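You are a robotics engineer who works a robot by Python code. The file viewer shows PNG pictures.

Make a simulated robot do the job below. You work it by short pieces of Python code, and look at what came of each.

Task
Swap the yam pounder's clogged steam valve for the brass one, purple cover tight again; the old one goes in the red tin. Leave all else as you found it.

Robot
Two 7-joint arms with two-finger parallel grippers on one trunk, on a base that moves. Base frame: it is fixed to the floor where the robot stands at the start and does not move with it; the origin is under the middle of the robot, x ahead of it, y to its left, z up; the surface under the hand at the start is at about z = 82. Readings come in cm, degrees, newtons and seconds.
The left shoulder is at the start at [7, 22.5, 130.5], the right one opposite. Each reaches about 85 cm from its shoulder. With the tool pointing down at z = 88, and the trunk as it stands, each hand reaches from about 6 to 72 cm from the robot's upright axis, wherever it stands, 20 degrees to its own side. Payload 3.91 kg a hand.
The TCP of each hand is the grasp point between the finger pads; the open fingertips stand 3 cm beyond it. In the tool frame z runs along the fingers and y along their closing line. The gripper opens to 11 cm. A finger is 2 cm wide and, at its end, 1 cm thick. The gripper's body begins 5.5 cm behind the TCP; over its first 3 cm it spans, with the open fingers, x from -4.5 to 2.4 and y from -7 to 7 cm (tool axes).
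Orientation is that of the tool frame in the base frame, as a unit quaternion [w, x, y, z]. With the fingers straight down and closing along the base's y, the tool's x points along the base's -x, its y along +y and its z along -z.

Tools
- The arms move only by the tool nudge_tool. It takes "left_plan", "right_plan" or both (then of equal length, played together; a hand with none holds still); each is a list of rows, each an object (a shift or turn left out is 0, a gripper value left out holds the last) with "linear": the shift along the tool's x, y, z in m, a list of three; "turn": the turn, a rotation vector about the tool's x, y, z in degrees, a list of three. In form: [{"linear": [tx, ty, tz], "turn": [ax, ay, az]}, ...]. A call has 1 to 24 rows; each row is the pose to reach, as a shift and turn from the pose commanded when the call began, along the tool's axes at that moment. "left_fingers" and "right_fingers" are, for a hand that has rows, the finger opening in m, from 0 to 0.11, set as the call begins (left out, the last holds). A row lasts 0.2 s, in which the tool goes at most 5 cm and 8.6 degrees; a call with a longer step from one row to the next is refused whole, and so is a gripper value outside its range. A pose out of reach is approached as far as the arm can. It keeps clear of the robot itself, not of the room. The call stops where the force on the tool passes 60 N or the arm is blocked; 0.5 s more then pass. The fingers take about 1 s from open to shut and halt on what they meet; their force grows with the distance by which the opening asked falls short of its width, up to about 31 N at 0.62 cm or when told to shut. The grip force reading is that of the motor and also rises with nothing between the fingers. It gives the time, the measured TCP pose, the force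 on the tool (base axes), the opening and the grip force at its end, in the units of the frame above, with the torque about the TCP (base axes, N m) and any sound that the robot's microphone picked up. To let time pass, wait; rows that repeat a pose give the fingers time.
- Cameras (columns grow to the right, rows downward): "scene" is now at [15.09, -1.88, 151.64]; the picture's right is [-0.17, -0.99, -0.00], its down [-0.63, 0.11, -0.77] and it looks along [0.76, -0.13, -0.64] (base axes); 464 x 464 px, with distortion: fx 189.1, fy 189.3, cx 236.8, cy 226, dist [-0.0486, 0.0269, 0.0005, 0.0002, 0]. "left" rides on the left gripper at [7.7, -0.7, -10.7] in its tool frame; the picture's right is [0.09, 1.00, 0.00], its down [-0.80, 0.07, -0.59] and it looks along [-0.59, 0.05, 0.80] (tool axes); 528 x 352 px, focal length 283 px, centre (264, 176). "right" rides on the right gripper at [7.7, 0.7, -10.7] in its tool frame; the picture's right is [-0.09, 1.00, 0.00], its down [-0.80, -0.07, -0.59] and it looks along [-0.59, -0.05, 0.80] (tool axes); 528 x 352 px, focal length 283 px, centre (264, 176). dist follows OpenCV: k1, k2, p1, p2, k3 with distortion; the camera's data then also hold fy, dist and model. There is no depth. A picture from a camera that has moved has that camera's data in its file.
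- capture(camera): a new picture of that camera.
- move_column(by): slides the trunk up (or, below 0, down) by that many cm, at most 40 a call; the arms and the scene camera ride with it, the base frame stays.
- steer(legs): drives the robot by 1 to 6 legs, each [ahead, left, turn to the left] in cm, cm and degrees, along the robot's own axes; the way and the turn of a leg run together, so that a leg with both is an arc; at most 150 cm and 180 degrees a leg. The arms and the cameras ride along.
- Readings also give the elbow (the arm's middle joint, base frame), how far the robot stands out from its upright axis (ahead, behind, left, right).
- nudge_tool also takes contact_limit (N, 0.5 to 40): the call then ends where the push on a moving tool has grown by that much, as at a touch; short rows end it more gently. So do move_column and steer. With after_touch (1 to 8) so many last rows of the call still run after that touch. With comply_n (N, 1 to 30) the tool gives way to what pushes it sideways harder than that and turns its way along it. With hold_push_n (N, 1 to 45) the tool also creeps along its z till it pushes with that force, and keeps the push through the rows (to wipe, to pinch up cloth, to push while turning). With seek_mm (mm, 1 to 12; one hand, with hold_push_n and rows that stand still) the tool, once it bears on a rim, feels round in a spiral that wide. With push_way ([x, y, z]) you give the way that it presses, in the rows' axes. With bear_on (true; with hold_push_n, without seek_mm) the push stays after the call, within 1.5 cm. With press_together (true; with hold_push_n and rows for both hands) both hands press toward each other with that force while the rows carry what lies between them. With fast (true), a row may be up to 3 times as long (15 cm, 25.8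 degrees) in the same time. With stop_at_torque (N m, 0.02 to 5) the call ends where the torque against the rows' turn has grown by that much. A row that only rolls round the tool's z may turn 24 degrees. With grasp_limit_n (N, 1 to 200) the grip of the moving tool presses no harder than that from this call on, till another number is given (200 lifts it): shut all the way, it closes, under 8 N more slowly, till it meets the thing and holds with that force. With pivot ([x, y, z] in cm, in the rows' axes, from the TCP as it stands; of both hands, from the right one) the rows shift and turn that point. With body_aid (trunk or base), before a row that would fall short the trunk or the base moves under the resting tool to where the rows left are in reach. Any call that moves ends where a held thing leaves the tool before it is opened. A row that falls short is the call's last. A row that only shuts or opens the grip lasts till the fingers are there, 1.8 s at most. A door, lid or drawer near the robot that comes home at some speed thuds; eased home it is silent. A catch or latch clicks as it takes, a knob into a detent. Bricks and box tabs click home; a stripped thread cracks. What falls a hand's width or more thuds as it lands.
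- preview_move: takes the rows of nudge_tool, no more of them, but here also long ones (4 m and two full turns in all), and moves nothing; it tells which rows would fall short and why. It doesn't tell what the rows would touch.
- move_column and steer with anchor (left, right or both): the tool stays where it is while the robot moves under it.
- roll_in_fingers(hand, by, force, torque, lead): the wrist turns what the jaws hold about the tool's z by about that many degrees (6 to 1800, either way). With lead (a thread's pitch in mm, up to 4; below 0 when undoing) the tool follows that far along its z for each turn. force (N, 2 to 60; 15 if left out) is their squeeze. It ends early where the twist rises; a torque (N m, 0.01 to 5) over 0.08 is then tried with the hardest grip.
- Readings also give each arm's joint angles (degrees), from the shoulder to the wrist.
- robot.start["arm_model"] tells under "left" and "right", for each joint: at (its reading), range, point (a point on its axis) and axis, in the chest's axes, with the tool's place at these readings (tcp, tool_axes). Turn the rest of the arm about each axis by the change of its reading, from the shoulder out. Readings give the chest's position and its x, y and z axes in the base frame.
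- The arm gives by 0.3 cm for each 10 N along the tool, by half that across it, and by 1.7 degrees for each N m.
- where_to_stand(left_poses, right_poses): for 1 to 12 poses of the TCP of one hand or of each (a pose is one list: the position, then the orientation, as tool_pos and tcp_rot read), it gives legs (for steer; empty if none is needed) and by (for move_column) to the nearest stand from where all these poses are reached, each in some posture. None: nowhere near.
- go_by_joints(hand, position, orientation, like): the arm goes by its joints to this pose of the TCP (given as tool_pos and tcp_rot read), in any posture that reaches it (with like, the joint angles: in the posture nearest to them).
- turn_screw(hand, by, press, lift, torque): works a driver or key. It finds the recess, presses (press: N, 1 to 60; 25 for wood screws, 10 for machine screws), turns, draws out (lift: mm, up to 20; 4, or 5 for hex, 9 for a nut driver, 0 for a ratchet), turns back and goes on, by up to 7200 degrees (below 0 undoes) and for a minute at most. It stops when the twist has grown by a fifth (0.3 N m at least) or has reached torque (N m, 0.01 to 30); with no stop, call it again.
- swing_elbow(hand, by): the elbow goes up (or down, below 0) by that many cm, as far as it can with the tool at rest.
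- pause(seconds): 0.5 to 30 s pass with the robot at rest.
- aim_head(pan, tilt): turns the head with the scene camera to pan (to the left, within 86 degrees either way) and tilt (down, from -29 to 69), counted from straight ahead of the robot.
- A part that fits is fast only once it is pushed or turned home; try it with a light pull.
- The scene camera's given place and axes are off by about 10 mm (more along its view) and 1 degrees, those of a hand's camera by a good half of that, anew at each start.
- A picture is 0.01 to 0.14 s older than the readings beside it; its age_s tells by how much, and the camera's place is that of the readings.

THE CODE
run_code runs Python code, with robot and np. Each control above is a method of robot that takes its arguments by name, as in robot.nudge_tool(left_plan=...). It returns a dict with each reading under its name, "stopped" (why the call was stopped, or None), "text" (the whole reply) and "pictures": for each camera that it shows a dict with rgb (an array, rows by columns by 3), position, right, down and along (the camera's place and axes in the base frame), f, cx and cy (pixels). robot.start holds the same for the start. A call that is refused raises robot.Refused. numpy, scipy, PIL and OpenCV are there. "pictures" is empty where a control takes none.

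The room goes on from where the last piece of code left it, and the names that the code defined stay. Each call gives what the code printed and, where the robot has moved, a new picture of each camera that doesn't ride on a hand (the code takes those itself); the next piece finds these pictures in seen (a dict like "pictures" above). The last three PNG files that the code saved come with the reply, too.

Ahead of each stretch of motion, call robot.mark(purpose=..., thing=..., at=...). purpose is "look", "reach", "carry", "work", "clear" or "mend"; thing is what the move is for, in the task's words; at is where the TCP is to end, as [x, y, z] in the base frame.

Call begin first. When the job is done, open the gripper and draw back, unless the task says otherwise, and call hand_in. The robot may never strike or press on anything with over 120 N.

Request:
begin()

```text
The code runs in /workdir/runs/start0.
time: 0.0
left_tool_pos: [51.16, 2.6, 124.91]
left_tcp_rot: [0.0, 0.0, 1.0, 0.001]
left_ft_force: [-0.2, -0.1, 0.4]
left_moment: [0.01, 0.02, -0.02]
left_finger_gap: 11.01
left_grip_force: 0.0
left_joint angles: [132.3, 6.2, -114.8, 76.0, -83.7, 44.9, 152.9]
left_elbow: [29.63, 23.89, 150.04]
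right_tool_pos: [38.1, -34.21, 124.86]
right_tcp_rot: [0.0, 0.001, 1.0, 0.001]
right_ft_force: [0.3, 0.4, -0.2]
right_moment: [0.0, 0.02, -0.02]
right_finger_gap: 11.01
right_grip_force: 0.1
right_joint angles: [-1.6, 132.9, 19.3, 117.0, -80.3, 44.7, 129.3]
right_elbow: [9.16, -44.12, 151.37]
trunk travel left (down, up): [-80.0, 14.0]
robot x, y, heading: [0.05, 0.34, 0.0]
stands out: [56.3, 26.5, 31.2, 52.3]
chest position: [0.48, -0.1, 130.46]
chest axes: [[1.0, 0.0, -0.0036], [0.0, 1.0, 0.0015], [0.0036, -0.0015, 1.0]]
head pan, tilt: [-9.8, 39.6]
at 0 s; pictures: scene
```

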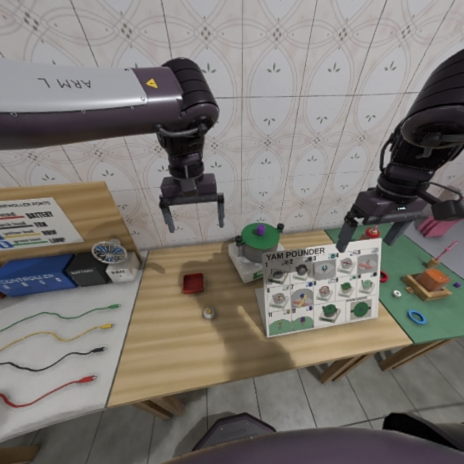

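```python
from PIL import Image
import numpy as np, os, json
print(os.getcwd())
print(robot.start.keys())
def save(p,name,scale=1,crop=None):
    im=Image.fromarray(np.asarray(p['rgb']).astype(np.uint8))
    if crop: im=im.crop(crop)
    if scale!=1: im=im.resize((int(im.width*scale),int(im.height*scale)),Image.LANCZOS)
    im.save(name)
P={}
for c in ['scene','left','right']:
    r=robot.capture(camera=c)
    P[c]=r['pictures'][c]
    print(c,{k:v for k,v in P[c].items() if k!='rgb'})
save(P['scene'],'s.png',5,(160,200,400,360))
save(P['left'],'l.png',2)
save(P['right'],'r.png',2)
print(robot.start['arm_model'])
```

```text
/workdir/runs/start0
dict_keys(['stopped', 'text', 'time', 'left_tool_pos', 'left_tcp_rot', 'left_ft_force', 'left_moment', 'left_finger_gap', 'left_grip_force', 'left_joint angles', 'left_elbow', 'right_tool_pos', 'right_tcp_rot', 'right_ft_force', 'right_moment', 'right_finger_gap', 'right_grip_force', 'right_joint angles', 'right_elbow', 'trunk travel left (down, up)', 'robot x, y, heading', 'stands out', 'chest position', 'chest axes', 'head pan, tilt', 'pictures', 'arm_model'])
scene {'position': array([ 15.09,  -1.88, 151.64]), 'right': array([-1.708e-01, -9.853e-01, -8.000e-04]), 'down': array([-0.6312,  0.1101, -0.7677]), 'along': array([ 0.7565, -0.1306, -0.6408]), 'f': 189.1, 'cx': 236.8, 'cy': 226.0, 'fy': 189.3, 'dist': array([-0.0486,  0.0269,  0.0005,  0.0002,  0.    ]), 'model': 'radial', 'age_s': 0.013}
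left {'position': array([ 43.22,   1.98, 135.61]), 'right': array([-8.820e-02,  9.961e-01,  7.000e-04]), 'down': array([0.8014, 0.0705, 0.5939]), 'along': array([ 0.5916,  0.053 , -0.8045]), 'f': 283.4, 'cx': 264.0, 'cy': 176.0, 'age_s': 0.019}
right {'position': array([ 30.35, -33.49, 135.69]), 'right': array([0.087 , 0.9962, 0.0023]), 'down': array([ 0.8007, -0.0713,  0.5948]), 'along': array([ 0.5927, -0.0499, -0.8039]), 'f': 283.4, 'cx': 264.0, 'cy': 176.0, 'age_s': 0.026}
{'left': {'at': [132.28, 6.21, -114.82, 76.04, -83.68, 44.93, 152.9], 'range': [[-66.0, 170.0], [-23.0, 147.0], [-147.0, 147.0], [2.0, 144.0], [-84.0, 84.0], [-115.0, 115.0], [-172.0, 172.0]], 'point': [[6.53, 15.69, 0.02], [6.53, 22.69, 0.01], [13.13, 23.68, 6.05], [29.23, 24.16, 19.66], [45.37, 0.59, 19.01], [50.12, 3.0, 13.73], [50.16, 2.99, 8.23]], 'axis': [[0.0, -1.0, 0.0015], [-0.6754, 0.0011, 0.7375], [-0.7331, -0.1092, -0.6713], [0.5795, 0.4163, -0.7006], [-0.6256, -0.3237, -0.7098], [-0.4553, 0.8903, -0.0048], [-0.0066, 0.002, 1.0]], 'slides': [False, False, False, False, False, False, False], 'tcp': [50.25, 2.96, -5.27], 'tool_axes': [[-1.0, 0.0002, -0.0066], [0.0002, 1.0, -0.002], [0.0066, -0.002, -1.0]]}, 'right': {'at': [-1.6, 132.92, 19.26, 117.0, -80.27, 44.66, 129.32], 'range': [[-66.0, 170.0], [-23.0, 147.0], [-147.0, 147.0], [2.0, 144.0], [-84.0, 84.0], [-115.0, 115.0], [-172.0, 172.0]], 'point': [[6.53, -15.31, 0.07], [6.53, -22.31, 0.08], [6.68, -28.89, 6.21], [8.92, -43.8, 20.97], [33.72, -29.72, 19.1], [37.09, -33.81, 13.79], [37.13, -33.81, 8.29]], 'axis': [[0.0, -1.0, 0.0015], [-0.9997, 0.0, 0.0244], [0.0166, -0.7313, 0.6818], [-0.3129, 0.6438, 0.6982], [0.4459, -0.5495, 0.7065], [0.7737, 0.6336, 0.0045], [0.0067, -0.0012, -1.0]], 'slides': [False, False, False, False, False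, False, False], 'tcp': [37.22, -33.83, -5.21], 'tool_axes': [[-1.0, 0.0, -0.0067], [0.0, 1.0, -0.0012], [0.0067, -0.0012, -1.0]]}}
at 0 s; pictures: s.png, l.png, r.png
```

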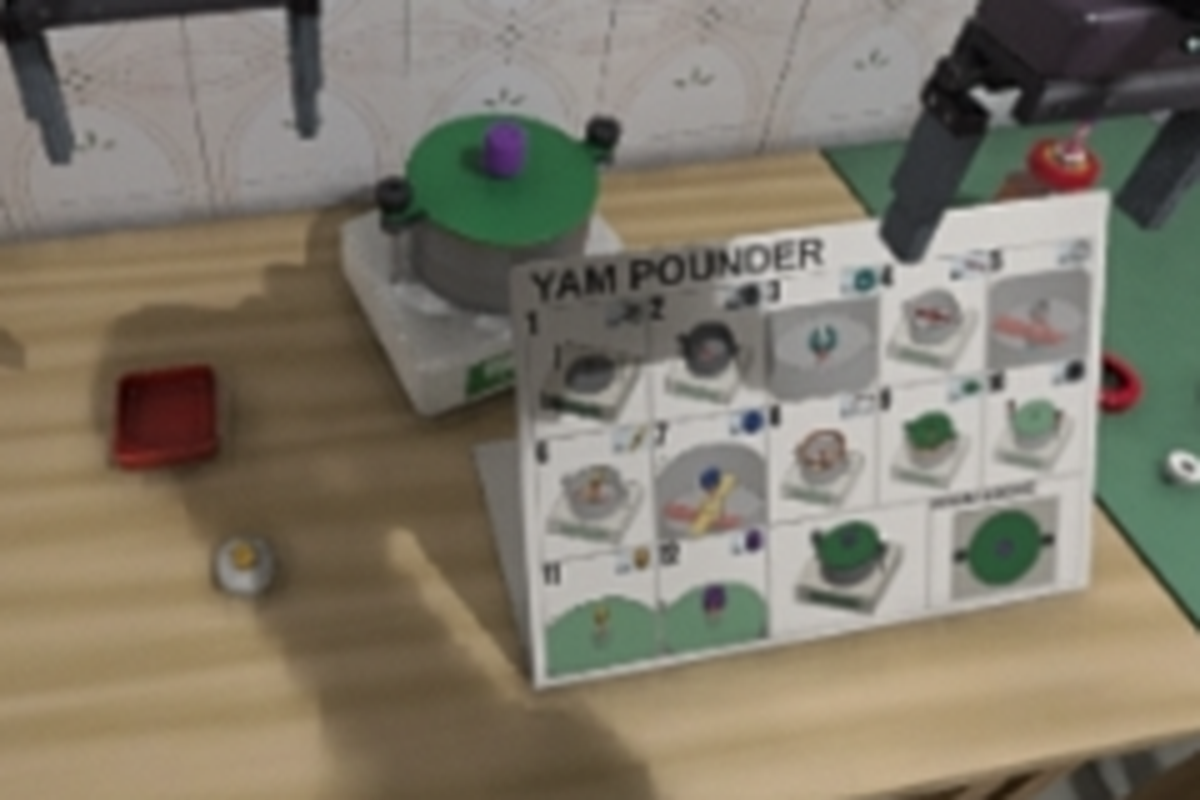

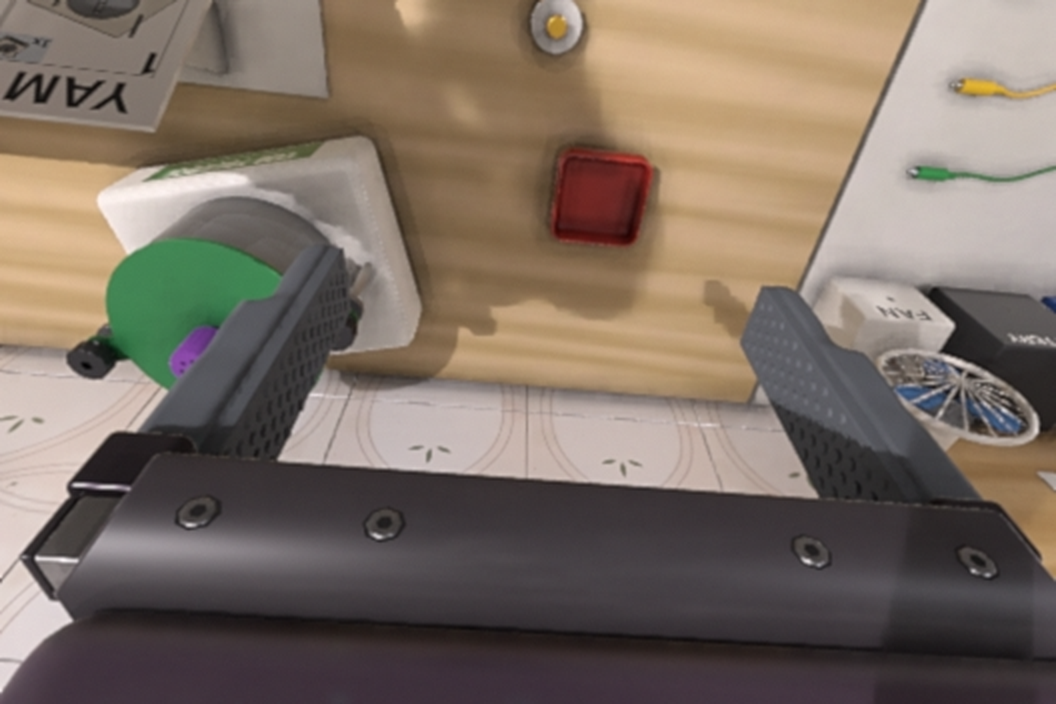

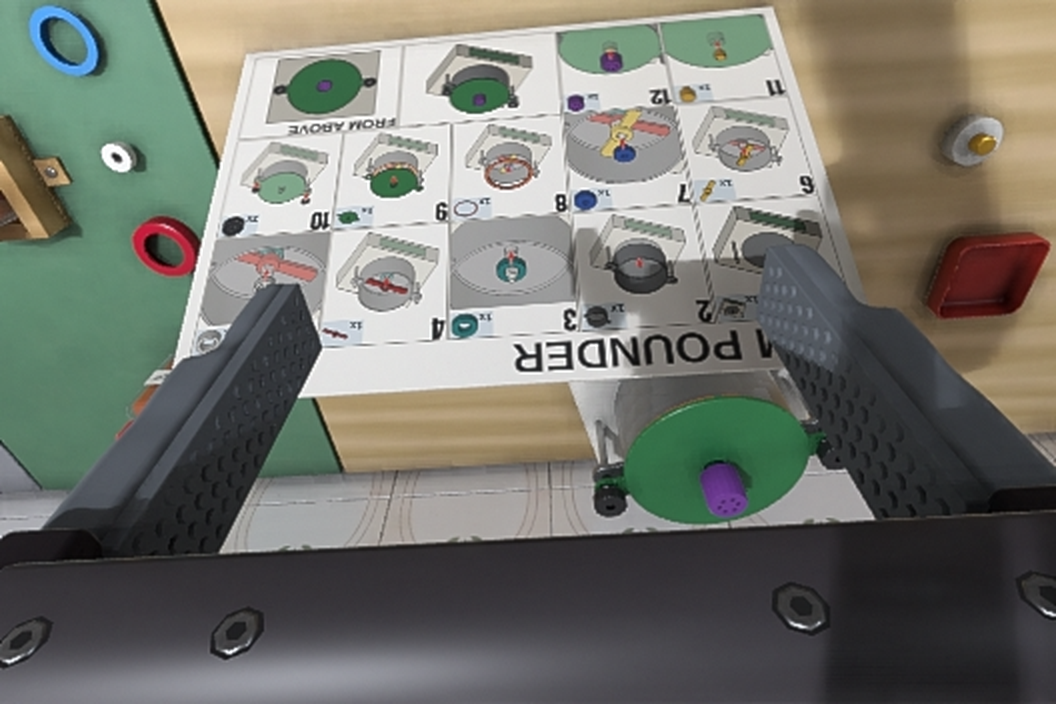

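```python
im=Image.fromarray(P['right']['rgb']).rotate(180)
W,H=im.size
im.crop((W-400,H-70,W-265,H-0)).resize((1350,700),Image.BICUBIC).save('a.png')
im.crop((W-420,H-200,W-80,H-0)).resize((1360,800),Image.BICUBIC).save('b.png')
a=Image.fromarray(P['right']['rgb']).crop((455,40,520,105)).resize((520,520),Image.BICUBIC)
b=Image.fromarray(P['left']['rgb']).crop((250,0,310,60)).resize((520,520),Image.BICUBIC)
c=Image.fromarray(P['right']['rgb']).crop((330,210,395,275)).resize((520,520),Image.BICUBIC)
o=Image.new('RGB',(1560,520)); o.paste(a,(0,0));o.paste(b,(520,0));o.paste(c,(1040,0));o.save('c.png')
```

```text
at 0 s; pictures: a.png, b.png, c.png
```

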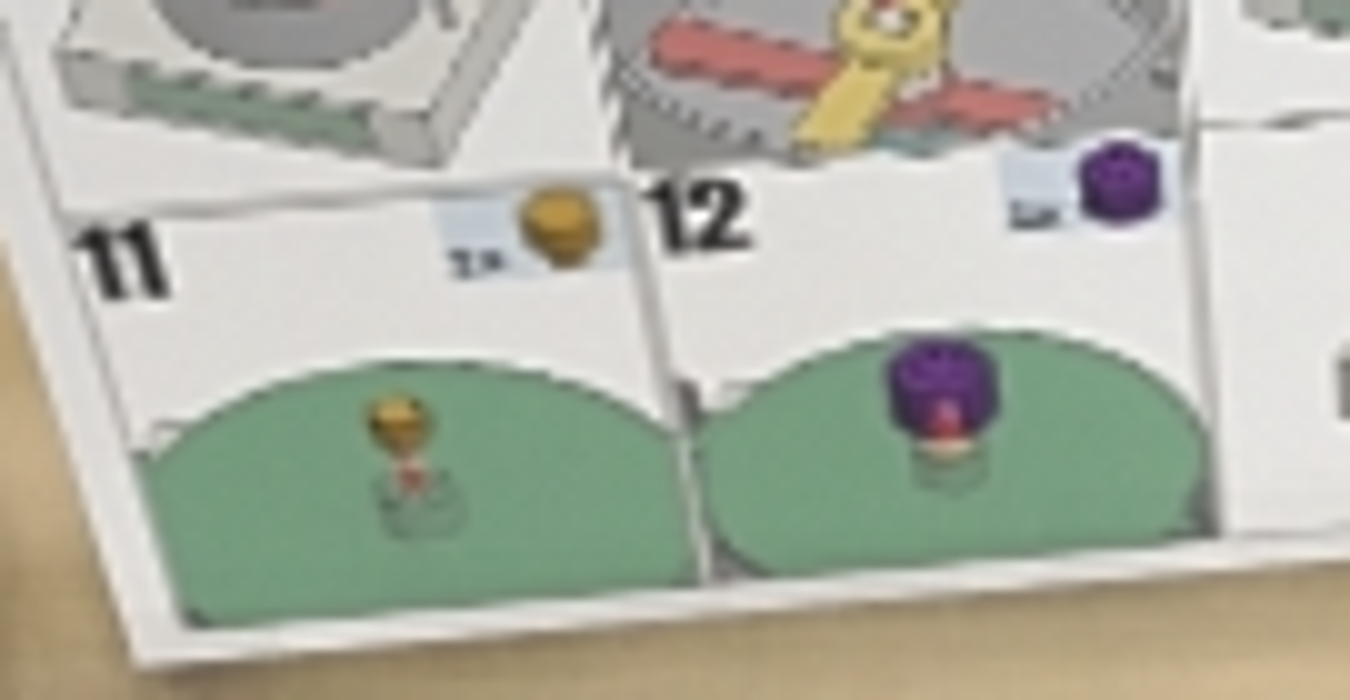

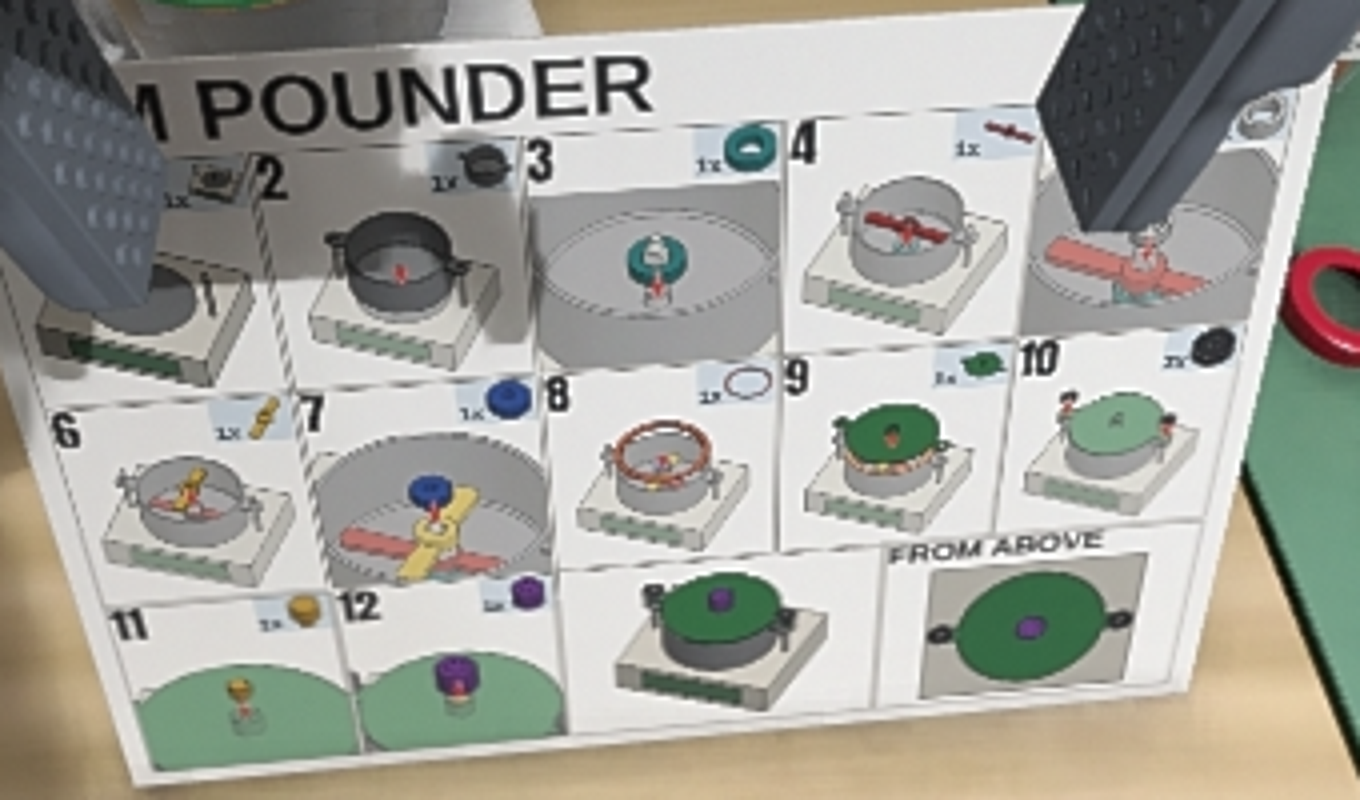

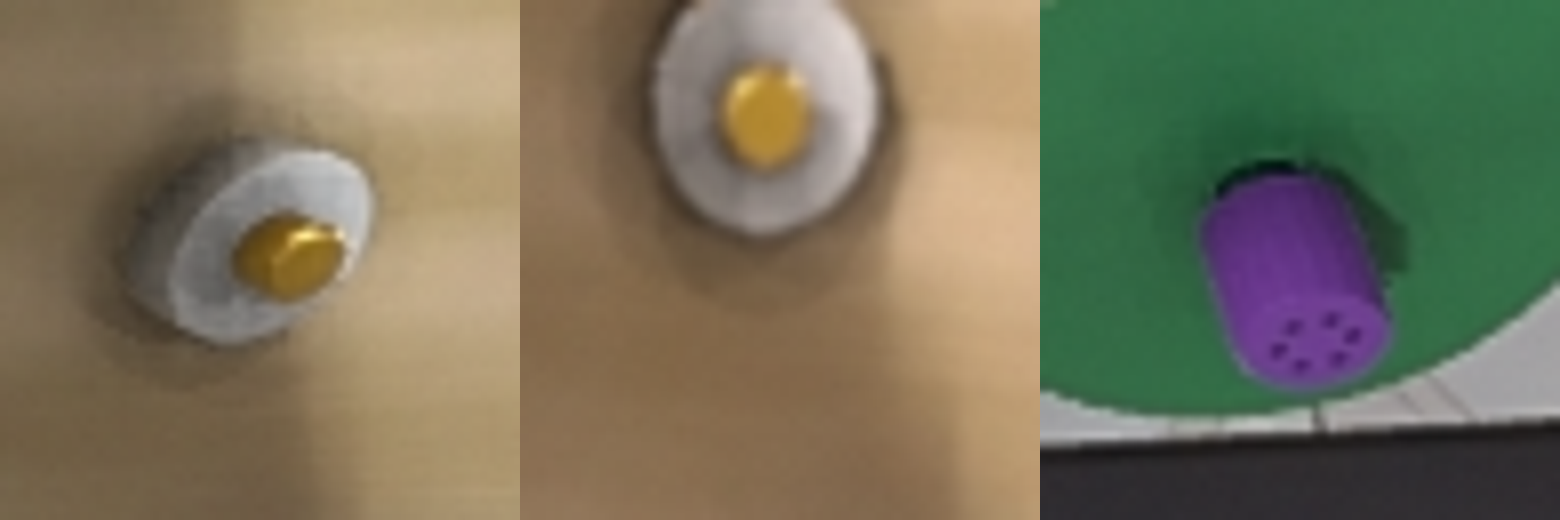

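```python
import cv2
from scipy.spatial.transform import Rotation as R
def ray(p,u,v):
    fx=p['f']; fy=p.get('fy',fx)
    if 'dist' in p:
        K=np.array([[fx,0,p['cx']],[0,fy,p['cy']],[0,0,1]])
        x,y=cv2.undistortPoints(np.array([[[u,v]]],float),K,np.array(p['dist'],float))[0,0]
    else:
        x=(u-p['cx'])/fx; y=(v-p['cy'])/fy
    d=np.array(p['along'])+x*np.array(p['right'])+y*np.array(p['down'])
    return np.array(p['position'],float), d/np.linalg.norm(d)
def proj(p,X):
    d=np.array(X,float)-p['position']
    z=d@p['along']; x=d@p['right']/z; y=d@p['down']/z
    if 'dist' in p:
        k1,k2,p1,p2,k3=p['dist']; r2=x*x+y*y
        s=1+k1*r2+k2*r2*r2+k3*r2**3
        x,y=x*s+2*p1*x*y+p2*(r2+2*x*x), y*s+p1*(r2+2*y*y)+2*p2*x*y
    return np.array([p['cx']+p['f']*x,p['cy']+p.get('fy',p['f'])*y])
def tri(obs):
    A=np.zeros((3,3));b=np.zeros(3);rs=[]
    for p,u,v in obs:
        o,d=ray(p,u,v);M=np.eye(3)-np.outer(d,d);A+=M;b+=M@o;rs.append((o,M))
    X=np.linalg.solve(A,b)
    return X.round(2),[round(float(np.linalg.norm(M@(X-o))),2) for o,M in rs]
def onz(p,u,v,z):
    o,d=ray(p,u,v);return (o+d*(z-o[2])/d[2]).round(2)
S,L,Rr=P['scene'],P['left'],P['right']
print('brass top',tri([(S,160+243/5,200+551/5),(L,250+(765-520)/8.667,112/8.667),(Rr,455+305/8,40+262/8)]))
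print('purple top',tri([(S,160+506/5,200+135/5),(L,183/2,363/2),(Rr,330+(1316-1040)/8,210+343/8)]))
print('purple top',tri([(S,160+506/5,200+135/5),(Rr,330+(1316-1040)/8,210+343/8)]))
print('knob R',tri([(S,160+603/5,200+125/5),(L,87/2,362/2),(Rr,611/2,503/2)]))
print('card top-left',tri([(S,160+511/5,200+265/5),(L,155/2,131/2)]))
print('card bot-left',tri([(S,160+535/5,200+688/5),(Rr,773/2,8/2)]))
print('card bot-right',tri([(S,160+1088/5,200+590/5),(Rr,246/2,53/2)]))
for n,(u,v) in dict(a=(570,147),b=(651,157),c=(636,247),d=(551,238)).items(): print('tin',n,onz(L,u/2,v/2,84.5))
print('tin corner',tri([(S,160+215/5,200+366/5),(L,551/2,240/2),(Rr,930/2,318/2)]))
print('tin corner',tri([(S,160+113/5,200+460/5),(L,652/2,155/2),(Rr,1050/2,235/2)]))
print('wall base',onz(L,600/2,393/2,82),onz(L,340/2,372/2,82),onz(Rr,500/2,463/2,82))
print('card top right', onz(S,160+1110/5,200+192/5,103))
print('table front',onz(S,108,405,82),onz(S,412,343,82))
```

```text
brass top (array([48.22,  3.69, 86.87]), [1.18, 1.01, 0.25])
purple top (array([ 69.22, -20.2 , 104.79]), [0.87, 0.61, 0.98])
purple top (array([ 68.11, -20.47, 105.9 ]), [0.78, 0.78])
knob R (array([ 72.35, -29.65, 101.64]), [0.81, 0.6, 0.77])
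card top-left (array([ 52.87, -16.07, 106.96]), [0.59, 0.59])
card bot-left (array([ 36.39, -15.31,  85.57]), [0.18, 0.18])
card bot-right (array([ 36.34, -57.67,  82.5 ]), [0.05, 0.05])
tin a [58.02  7.06 84.5 ]
tin b [58.26 14.39 84.5 ]
tin c [67.05 14.82 84.5 ]
tin d [66.83  6.36 84.5 ]
tin corner (array([65.76,  5.2 , 86.06]), [1.52, 1.14, 0.46])
tin corner (array([57.05, 12.88, 86.95]), [1.06, 0.97, 0.1])
wall base [88.16 14.98 82.  ] [ 87.62 -16.82  82.  ] [ 88.54 -42.32  82.  ]
card top right [ 55.89 -64.72 103.  ]
table front [28.72 31.33 82.  ] [ 27.43 -63.22  82.  ]
at 0 s; pictures: none, as the robot has not moved
```

```python
def q2R(q): return R.from_quat([q[1],q[2],q[3],q[0]])
def R2q(r):
    x,y,z,w=r.as_quat(); return [float(w),float(x),float(y),float(z)]
R0=q2R([0,0,1,0])
def down(yaw): return R.from_euler('z',yaw,degrees=True)*R0
def pose(p,yaw): return [float(x) for x in p]+R2q(down(yaw))
for yl in [0,-45,-90,45,90,180]:
    try:
        r=robot.where_to_stand(left_poses=[pose([68.5,-20.3,103],yl),pose([68.5,-20.3,112],yl),pose([48.2,3.7,87],yl),pose([62,10,88],yl)],right_poses=[pose([68.5,-20.3,103],0),pose([68.5,-20.3,112],0)])
        print(yl,r['text'])
    except Exception as e: print(yl,e)
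r=robot.where_to_stand(right_poses=[pose([68.5,-20.3,103],0),pose([68.5,-20.3,112],0)])
print(r)
save(S,'s.png',2.5)
```

```text
0 legs: [[22.5, -7.5, 0.0]]
by: 0.0
-45 legs: [[22.5, -7.5, 0.0]]
by: 0.0
-90 legs: [[22.5, -7.5, 0.0]]
by: 0.0
45 legs: [[22.5, -7.5, 0.0]]
by: 0.0
90 legs: [[22.5, -7.5, 0.0]]
by: 0.0
180 legs: [[22.5, -7.5, 0.0]]
by: 0.0
{'stopped': None, 'text': 'legs: [[15.0, 0.0, 0.0]]\nby: 0.0', 'legs': [[15.0, 0.0, 0.0]], 'by': 0.0, 'pictures': {}}
at 0 s; pictures: scene, s.png
```

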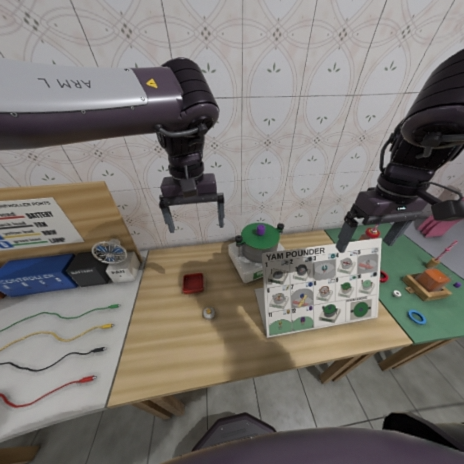

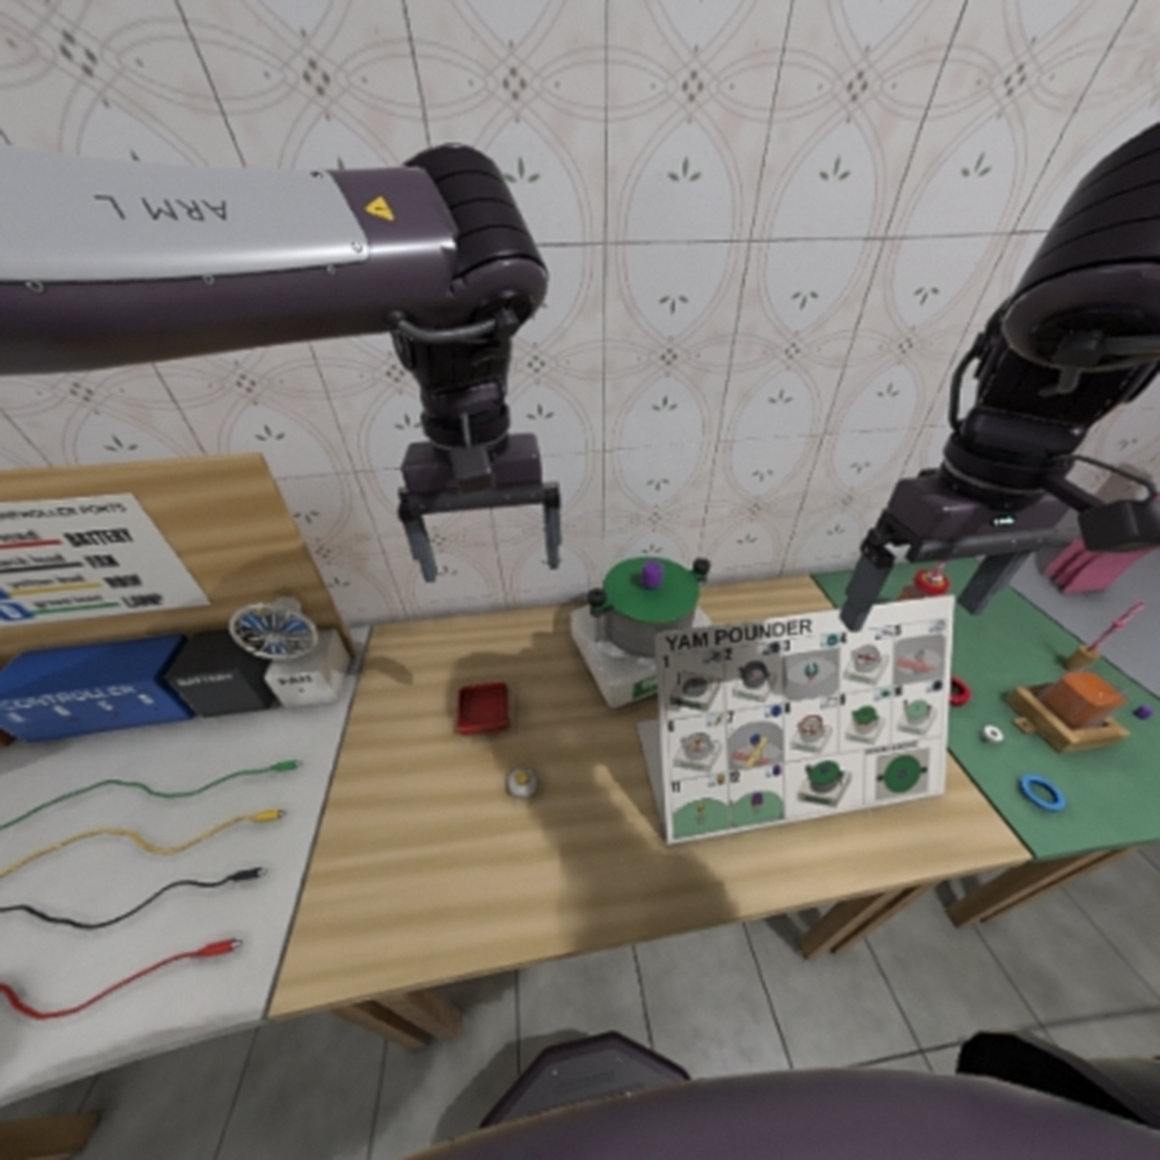

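```python
print('legs',onz(S,420/2.5,1048/2.5,0),onz(S,460/2.5,1030/2.5,0),onz(S,815/2.5,957/2.5,0),onz(S,955/2.5,925/2.5,0))
for z in [10,20,30]: print('base tip',z,onz(S,612/2.5,1033/2.5,z),onz(S,548/2.5,1047/2.5,z),onz(S,688/2.5,1075/2.5,z))
for z in [110,120,130,140]: print('chest',z,onz(S,800/2.5,1070/2.5,z))
AM=robot.start['arm_model']
def fk(hand,q,chest=np.array([0.48,-0.1,130.46]),full=False):
    m=AM[hand]; T=np.eye(4); pts=[]
    for i in range(7):
        a=np.array(m['axis'][i]);a=a/np.linalg.norm(a);p=np.array(m['point'][i])
        pts.append((T@np.r_[p,1])[:3]+chest)
        Rm=R.from_rotvec(a*np.radians(q[i]-m['at'][i])).as_matrix()
        Ti=np.eye(4);Ti[:3,:3]=Rm;Ti[:3,3]=p-Rm@p
        T=T@Ti
    pos=(T@np.r_[m['tcp'],1])[:3]+chest
    Rt=T[:3,:3]@np.array(m['tool_axes']).T
    return (pos,Rt,pts) if full else (pos,Rt)
from scipy.optimize import least_squares
def ik(hand,p,rot,chest,q0):
    m=AM[hand];lo=np.array(m['range'])[:,0];hi=np.array(m['range'])[:,1]
    mid=(lo+hi)/2;half=(hi-lo)/2
    def f(q):
        pos,Rt=fk(hand,q,chest)
        return np.r_[(pos-p)*10,R.from_matrix(Rt@rot.as_matrix().T).as_rotvec()*300,((q-mid)/half)**3*1.0]
    s=least_squares(f,np.clip(q0,lo+.1,hi-.1),bounds=(lo,hi))
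    return s.x.round(0),round(float(np.linalg.norm(s.fun[:6])),2)
for dx,dy,dz in [(22,-8,0),(20,-12,0),(22,-12,-8),(18,-12,-8),(18,-14,-15)]:
    ch=np.array([0.48+dx,-0.1+dy,130.46+dz]);print('stand',dx,dy,dz)
    for h,p,y in [('left',[68.5,-20.3,103],0),('left',[68.5,-20.3,103],-45),('left',[68.5,-20.3,103],45),('left',[48.2,3.7,87],0),('left',[62,10,88],0),('right',[68.5,-20.3,103],0),('right',[68.5,-20.3,103],45),('right',[68.5,-20.3,103],-45)]:
        print(' ',h,p,y,*ik(h,np.array(p),down(y),ch,np.array(AM[h]['at'])))
```

```text
legs [32.38 34.94  0.  ] [33.65 26.16  0.  ] [ 31.61 -62.05   0.  ] [  31.56 -101.98    0.  ]
base tip 10 [26.32 -8.07 10.  ] [26.62  5.76 10.  ] [ 17.88 -22.26  10.  ]
base tip 20 [25.52 -7.63 20.  ] [25.81  5.22 20.  ] [ 17.68 -20.82  20.  ]
base tip 30 [24.73 -7.19 30.  ] [24.99  4.68 30.  ] [ 17.49 -19.38  30.  ]
chest 110 [ 15.01 -14.64 110.  ]
chest 120 [ 15.03 -11.58 120.  ]
chest 130 [ 15.05  -8.51 130.  ]
chest 140 [ 15.07  -5.45 140.  ]
stand 22 -8 0
  left [68.5, -20.3, 103] 0 [ 102.  -14. -109.   66.  -74.   19.  171.] 0.01
  left [68.5, -20.3, 103] -45 [ 106.  -15. -115.   69.  -68.   25.  130.] 0.01
  left [68.5, -20.3, 103] 45 [ 69. -23. -50.  27. -84. -50. 172.] 90.6
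  left [48.2, 3.7, 87] 0 [  61.   39. -100.  123.  -78.  -34.  172.] 0.03
  left [62, 10, 88] 0 [  78.   44. -107.  106.  -68.  -15.  150.] 0.01
  right [68.5, -20.3, 103] 0 [-66. 147.  58. 108. -64.  13. 163.] 18.56
  right [68.5, -20.3, 103] 45 [-66. 147.  58. 108. -64.  13. 118.] 18.55
  right [68.5, -20.3, 103] -45 [-66. 147.  58.  89. -74.  29. 172.] 128.93
stand 20 -12 0
  left [68.5, -20.3, 103] 0 [ 103.   -7. -111.   70.  -73.   19.  168.] 0.01
  left [68.5, -20.3, 103] -45 [ 107.   -9. -116.   72.  -67.   24.  127.] 0.01
  left [68.5, -20.3, 103] 45 [ 85. -23. -93.  20. -84.   4. 172.] 89.4
  left [48.2, 3.7, 87] 0 [  69.   47. -107.  124.  -70.  -30.  163.] 0.01
  left [62, 10, 88] 0 [  78.   49. -106.  103.  -67.  -13.  142.] 0.0
  right [68.5, -20.3, 103] 0 [-66. 147.  60. 108. -62.  13. 163.] 51.18
  right [68.5, -20.3, 103] 45 [-66. 147.  60. 108. -62.  13. 118.] 51.16
  right [68.5, -20.3, 103] -45 [-66. 147.  60.  90. -72.  28. 172.] 146.8
stand 22 -12 -8
  left [68.5, -20.3, 103] 0 [ 113.   -5. -107.   77.  -76.   27.  172.] 0.01
  left [68.5, -20.3, 103] -45 [ 120.   -7. -116.   80.  -66.   35.  133.] 0.0
  left [68.5, -20.3, 103] 45 [ 108.  -23. -129.   34.  -84.   56.  172.] 119.64
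  left [48.2, 3.7, 87] 0 [ 69.  53. -93. 137. -84. -23. 172.] 11.45
  left [62, 10, 88] 0 [  97.   53. -115.  116.  -71.   -4.  152.] 0.01
  right [68.5, -20.3, 103] 0 [-66. 147.  74. 107. -77.  18. 164.] 29.59
  right [68.5, -20.3, 103] 45 [-66. 147.  74. 107. -77.  18. 119.] 29.58
  right [68.5, -20.3, 103] -45 [-66. 147.  70.  88. -84.  29. 172.] 129.98
stand 18 -12 -8
  left [68.5, -20.3, 103] 0 [ 115.  -10. -115.   67.  -73.   34.  167.] 0.01
  left [68.5, -20.3, 103] -45 [ 118.  -11. -120.   69.  -67.   38.  125.] 0.01
  left [68.5, -20.3, 103] 45 [ 105.  -23. -126.   28.  -84.   50.  172.] 93.4
  left [48.2, 3.7, 87] 0 [  81.   48. -102.  131.  -80.  -17.  172.] 0.05
  left [62, 10, 88] 0 [  97.   48. -115.  107.  -70.   -1.  148.] 0.0
  right [68.5, -20.3, 103] 0 [-66. 147.  72. 102. -75.  18. 159.] 44.96
  right [68.5, -20.3, 103] 45 [-66. 147.  72. 102. -75.  18. 114.] 44.95
  right [68.5, -20.3, 103] -45 [-66. 147.  71.  85. -84.  28. 172.] 120.33
stand 18 -14 -15
  left [68.5, -20.3, 103] 0 [ 126.   -8. -118.   70.  -72.   45.  166.] 0.01
  left [68.5, -20.3, 103] -45 [ 129.   -9. -122.   72.  -66.   48.  125.] 0.01
  left [68.5, -20.3, 103] 45 [ 120.  -23. -141.   38.  -84.   72.  172.] 86.26
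  left [48.2, 3.7, 87] 0 [ 93.  56. -99. 139. -84.  -3. 172.] 6.37
  left [62, 10, 88] 0 [ 113.   51. -122.  112.  -72.    9.  148.] 0.0
  right [68.5, -20.3, 103] 0 [-66. 147.  82. 100. -84.  21. 158.] 57.78
  right [68.5, -20.3, 103] 45 [-66. 147.  82. 100. -84.  21. 113.] 57.76
  right [68.5, -20.3, 103] -45 [-66. 147.  77.  84. -84.  28. 172.] 127.42
at 0 s; pictures: none, as the robot has not moved
```

```python
for dx,dy,dz in [(20,-12,0),(20,-16,0),(18,-18,0),(16,-18,0)]:
    ch=np.array([0.48+dx,-0.1+dy,130.46+dz]);print('stand',dx,dy,dz)
    for h,p,y in [('left',[68.5,-20.3,103],-30),('left',[68.5,-20.3,112],-30),('left',[48.2,3.7,87],-30),('left',[62,10,88],-30),('right',[68.5,-20.3,103],30),('right',[68.5,-20.3,112],30),('right',[62,-40,115],30)]:
        out=[]
        for q0 in ([np.array([100,10,-110,80,-70,20,130.])] if h=='left' else [np.array([100,10,-110,80,-70,20,130.]),np.array([100,10,110,80,70,20,-130.]),np.array([100,10,110,80,-70,20,130.]),np.array(AM[h]['at'])]):
            q,e=ik(h,np.array(p),down(y),ch,q0)
            if e<1: out.append(q.tolist())
        print(' ',h,p,y,out)
```

```text
stand 20 -12 0
  left [68.5, -20.3, 103] -30 [[106.0, -8.0, -115.0, 72.0, -69.0, 23.0, 141.0]]
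  left [68.5, -20.3, 112] -30 [[120.0, -9.0, -117.0, 74.0, -68.0, 37.0, 143.0]]
  left [48.2, 3.7, 87] -30 [[72.0, 46.0, -111.0, 124.0, -68.0, -29.0, 134.0]]
  left [62, 10, 88] -30 [[80.0, 49.0, -109.0, 103.0, -66.0, -12.0, 113.0]]
  right [68.5, -20.3, 103] 30 [[110.0, 21.0, -119.0, 96.0, -66.0, 17.0, 134.0]]
  right [68.5, -20.3, 112] 30 [[125.0, 20.0, -122.0, 98.0, -67.0, 30.0, 135.0]]
  right [62, -40, 115] 30 [[143.0, 55.0, -134.0, 117.0, -80.0, 26.0, 113.0], [-25.0, 134.0, 29.0, 119.0, -65.0, 32.0, 117.0]]
stand 20 -16 0
  left [68.5, -20.3, 103] -30 [[107.0, -1.0, -116.0, 80.0, -67.0, 21.0, 141.0]]
  left [68.5, -20.3, 112] -30 [[121.0, -1.0, -117.0, 82.0, -67.0, 35.0, 143.0]]
  left [48.2, 3.7, 87] -30 [[68.0, 57.0, -106.0, 125.0, -67.0, -30.0, 124.0]]
  left [62, 10, 88] -30 [[78.0, 55.0, -107.0, 102.0, -66.0, -12.0, 106.0]]
  right [68.5, -20.3, 103] 30 [[109.0, 14.0, -118.0, 92.0, -66.0, 18.0, 137.0]]
  right [68.5, -20.3, 112] 30 [[123.0, 13.0, -120.0, 94.0, -67.0, 31.0, 139.0]]
  right [62, -40, 115] 30 [[140.0, 49.0, -130.0, 118.0, -76.0, 27.0, 121.0], [-30.0, 137.0, 37.0, 119.0, -65.0, 32.0, 124.0]]
stand 18 -18 0
  left [68.5, -20.3, 103] -30 [[107.0, 1.0, -117.0, 78.0, -67.0, 22.0, 137.0]]
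  left [68.5, -20.3, 112] -30 [[121.0, 0.0, -119.0, 80.0, -67.0, 35.0, 139.0]]
  left [48.2, 3.7, 87] -30 [[67.0, 60.0, -104.0, 123.0, -67.0, -27.0, 119.0]]
  left [62, 10, 88] -30 [[79.0, 55.0, -106.0, 98.0, -66.0, -10.0, 101.0]]
  right [68.5, -20.3, 103] 30 [[108.0, 9.0, -118.0, 85.0, -67.0, 20.0, 135.0]]
  right [68.5, -20.3, 112] 30 [[122.0, 8.0, -120.0, 87.0, -67.0, 33.0, 137.0]]
  right [62, -40, 115] 30 [[137.0, 44.0, -129.0, 114.0, -74.0, 29.0, 122.0], [-36.0, 141.0, 42.0, 115.0, -66.0, 32.0, 125.0]]
stand 16 -18 0
  left [68.5, -20.3, 103] -30 [[106.0, -1.0, -118.0, 72.0, -68.0, 24.0, 133.0]]
  left [68.5, -20.3, 112] -30 [[120.0, -2.0, -121.0, 74.0, -68.0, 37.0, 135.0]]
  left [48.2, 3.7, 87] -30 [[70.0, 58.0, -105.0, 120.0, -67.0, -24.0, 118.0]]
  left [62, 10, 88] -30 [[80.0, 52.0, -107.0, 93.0, -66.0, -7.0, 100.0]]
  right [68.5, -20.3, 103] 30 [[107.0, 7.0, -119.0, 79.0, -67.0, 22.0, 132.0]]
  right [68.5, -20.3, 112] 30 [[121.0, 6.0, -122.0, 81.0, -67.0, 35.0, 133.0]]
  right [62, -40, 115] 30 [[136.0, 41.0, -130.0, 109.0, -73.0, 29.0, 120.0], [-38.0, 142.0, 42.0, 110.0, -66.0, 33.0, 123.0]]
at 0 s; pictures: none, as the robot has not moved
```

```python
ST={k:v for k,v in robot.start.items()}
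CMD={h:(np.array(ST[h+'_tool_pos'],float),q2R(ST[h+'_tcp_rot'])) for h in ['left','right']}
def row(h,p,rot,base=None):
    p0,r0=base if base is not None else CMD[h]
    return {'linear':[float(x) for x in r0.inv().apply(np.array(p,float)-p0)/100],'turn':[float(x) for x in np.degrees((r0.inv()*rot).as_rotvec())]}
for yaw in [0,30,60]:
    rows=[row('right',[50.5,-4.3,116],down(yaw)),row('right',[50.5,-4.3,103],down(yaw))]
    try: print(yaw,robot.preview_move(right_plan=rows)['text'])
    except Exception as e: print(e)
```

```text
0 right hand would fall short: row 1, 2 (row 1: joint 2, 5 at its end (1 is at the shoulder); short by 11.3 cm and 0.0 degrees; no clear posture reaches the last pose from here; it does with the base 7.1 cm ahead and 7.1 to the left; it does with the tool turned by [15.0, 0.0, 0.0] degrees about the base axes; with body_aid the robot looks for a place from which the rows are in reach)
30 right hand would fall short: row 1, 2 (row 1: joint 2, 5 at its end (1 is at the shoulder); short by 11.3 cm and 10.0 degrees; no clear posture reaches the last pose from here; it does with the base 10.0 cm ahead and 0.0 to the left; it does with the tool turned by [14.0, -4.0, 0.0] degrees about the base axes; with body_aid the robot looks for a place from which the rows are in reach)
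60 right hand would fall short: row 1, 2 (row 1: joint 2, 5 at its end (1 is at the shoulder); short by 11.3 cm and 20.0 degrees; the last pose is in reach with the trunk moved by 10.0 cm; with body_aid the robot looks for a place from which the rows are in reach)
at 0 s; pictures: scene
```

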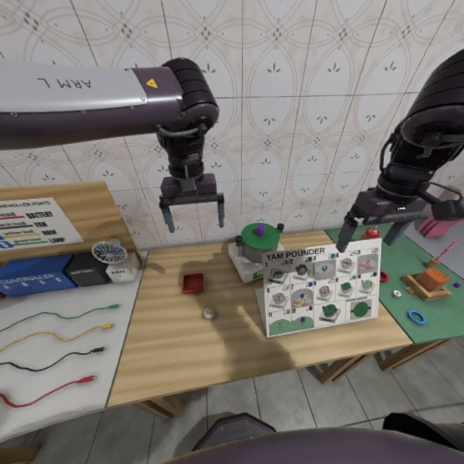

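```python
q=np.array(AM['left']['at'])
for s in np.linspace(0,1,6):
    ch=np.array([0.48+18*s,-0.1-16*s,130.46])
    q,e=ik('left',np.array(ST['left_tool_pos']),down(0),ch,q);print(s,q,e)
# joint-space path of the right arm to above the cover
ch=np.array([0.48+18,-0.1-16,130.46])
for tgt,yaw in [([66,-23,116],30),([66,-23,116],60),([66,-23,116],90)]:
    q1,e=ik('right',np.array(tgt),down(yaw),ch,np.array([120,10,-120,90,-67,30,130.]));print(q1,e)
q1,e=ik('right',np.array([66,-23,116]),down(45),ch,np.array([120,10,-120,90,-67,30,130.]))
q0=np.array(AM['right']['at'])
for s in np.linspace(0,1,9):
    p,Rt,pts=fk('right',q0+(q1-q0)*s,ch,True);print(s,p.round(0),Rt[:,2].round(2),pts[3].round(0))
```

```text
0.0 [ 138.    3. -125.   78.  -72.   53.  158.] 0.0
0.2 [ 141.   13. -122.   91.  -72.   49.  162.] 0.0
0.4 [ 145.   21. -120.  103.  -73.   47.  165.] 0.0
0.6000000000000001 [ 149.   30. -120.  113.  -74.   47.  167.] 0.0
0.8 [ 153.   38. -120.  122.  -77.   47.  167.] 0.01
1.0 [ 158.   46. -120.  130.  -81.   48.  165.] 0.01
[ 131.   17. -122.   98.  -67.   36.  137.] 0.0
[ 132.   17. -123.   98.  -66.   37.  107.] 0.0
[ 132.   17. -123.   98.  -65.   37.   78.] 0.0
0.0 [ 56. -50. 125.] [ 0.01 -0.   -1.  ] [ 27. -60. 151.]
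0.125 [ 56. -53. 124.] [ 0.12  0.26 -0.96] [ 23. -65. 145.]
0.25 [ 57. -52. 120.] [ 0.18  0.51 -0.84] [ 23. -68. 137.]
0.375 [ 60. -47. 118.] [ 0.14  0.69 -0.71] [ 27. -68. 131.]
0.5 [ 62. -38. 117.] [ 0.01  0.78 -0.62] [ 34. -67. 128.]
0.625 [ 63. -29. 117.] [-0.14  0.75 -0.65] [ 41. -64. 129.]
0.75 [ 62. -22. 117.] [-0.23  0.6  -0.77] [ 47. -59. 134.]
0.875 [ 63. -20. 115.] [-0.18  0.34 -0.92] [ 49. -52. 141.]
1.0 [ 66. -23. 116.] [ 0.01  0.01 -1.  ] [ 48. -46. 149.]
at 0 s; pictures: none, as the robot has not moved
```

```python
HIST=[]
def upd(r,show=True):
    global ST
    for k,v in r.items():
        if k not in('pictures',): ST[k]=v
    if show: print(r['text'])
    return r
def snap(c):
    r=robot.capture(camera=c); p=dict(r['pictures'][c])
    if c!='scene':
        p['tcp']=np.array(r.get(c+'_tool_pos',ST[c+'_tool_pos']),float); p['q']=r.get(c+'_tcp_rot',ST[c+'_tcp_rot'])
    p['cam']=c; HIST.append(p); return p
for c in ['left','right']:
    P[c]=dict(P[c]);P[c]['tcp']=np.array(ST[c+'_tool_pos'],float);P[c]['q']=ST[c+'_tcp_rot']
S0,L0,R0p=P['scene'],P['left'],P['right']
robot.mark(purpose='reach',thing='purple cover of the yam pounder',at=[56,-50,125])
r=upd(robot.steer(legs=[[18,-16,0]],anchor='left'))
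S1,L1,R1=snap('scene'),snap('left'),snap('right')
print(robot.capture(camera='left').keys())
save(L1,'l.png',2);save(R1,'r.png',2);save(S1,'s.png',2.5)
```

```text
time: 5.7
left_tool_pos: [51.22, 2.48, 124.72]
left_tcp_rot: [-0.001, 0.001, 1.0, 0.001]
left_ft_force: [0.2, 0.7, 0.0]
left_moment: [0.0, 0.01, -0.02]
left_finger_gap: 11.01
left_grip_force: 0.1
left_joint angles: [155.2, 48.4, -115.7, 130.8, -84.2, 47.4, 164.9]
left_elbow: [34.91, 27.55, 149.56]
right_tool_pos: [56.26, -50.15, 124.85]
right_tcp_rot: [-0.001, 0.001, 1.0, 0.002]
right_ft_force: [0.4, 0.8, 0.1]
right_moment: [0.0, -0.01, -0.03]
right_finger_gap: 11.01
right_grip_force: 0.1
right_joint angles: [-1.9, 133.0, 19.2, 116.7, -80.2, 44.7, 129.2]
right_elbow: [27.73, -59.97, 151.25]
trunk travel left (down, up): [-80.0, 14.0]
robot x, y, heading: [18.03, -15.84, -0.1]
stands out: [43.3, 26.5, 51.0, 52.2]
chest position: [18.5, -16.14, 130.44]
chest axes: [[1.0, -0.0008, -0.0027], [0.0008, 1.0, 0.0009], [0.0027, -0.0009, 1.0]]
head pan, tilt: [-9.8, 39.6]
dict_keys(['stopped', 'text', 'taken', 'pictures'])
at 6 s; pictures: scene, l.png, r.png, s.png
```

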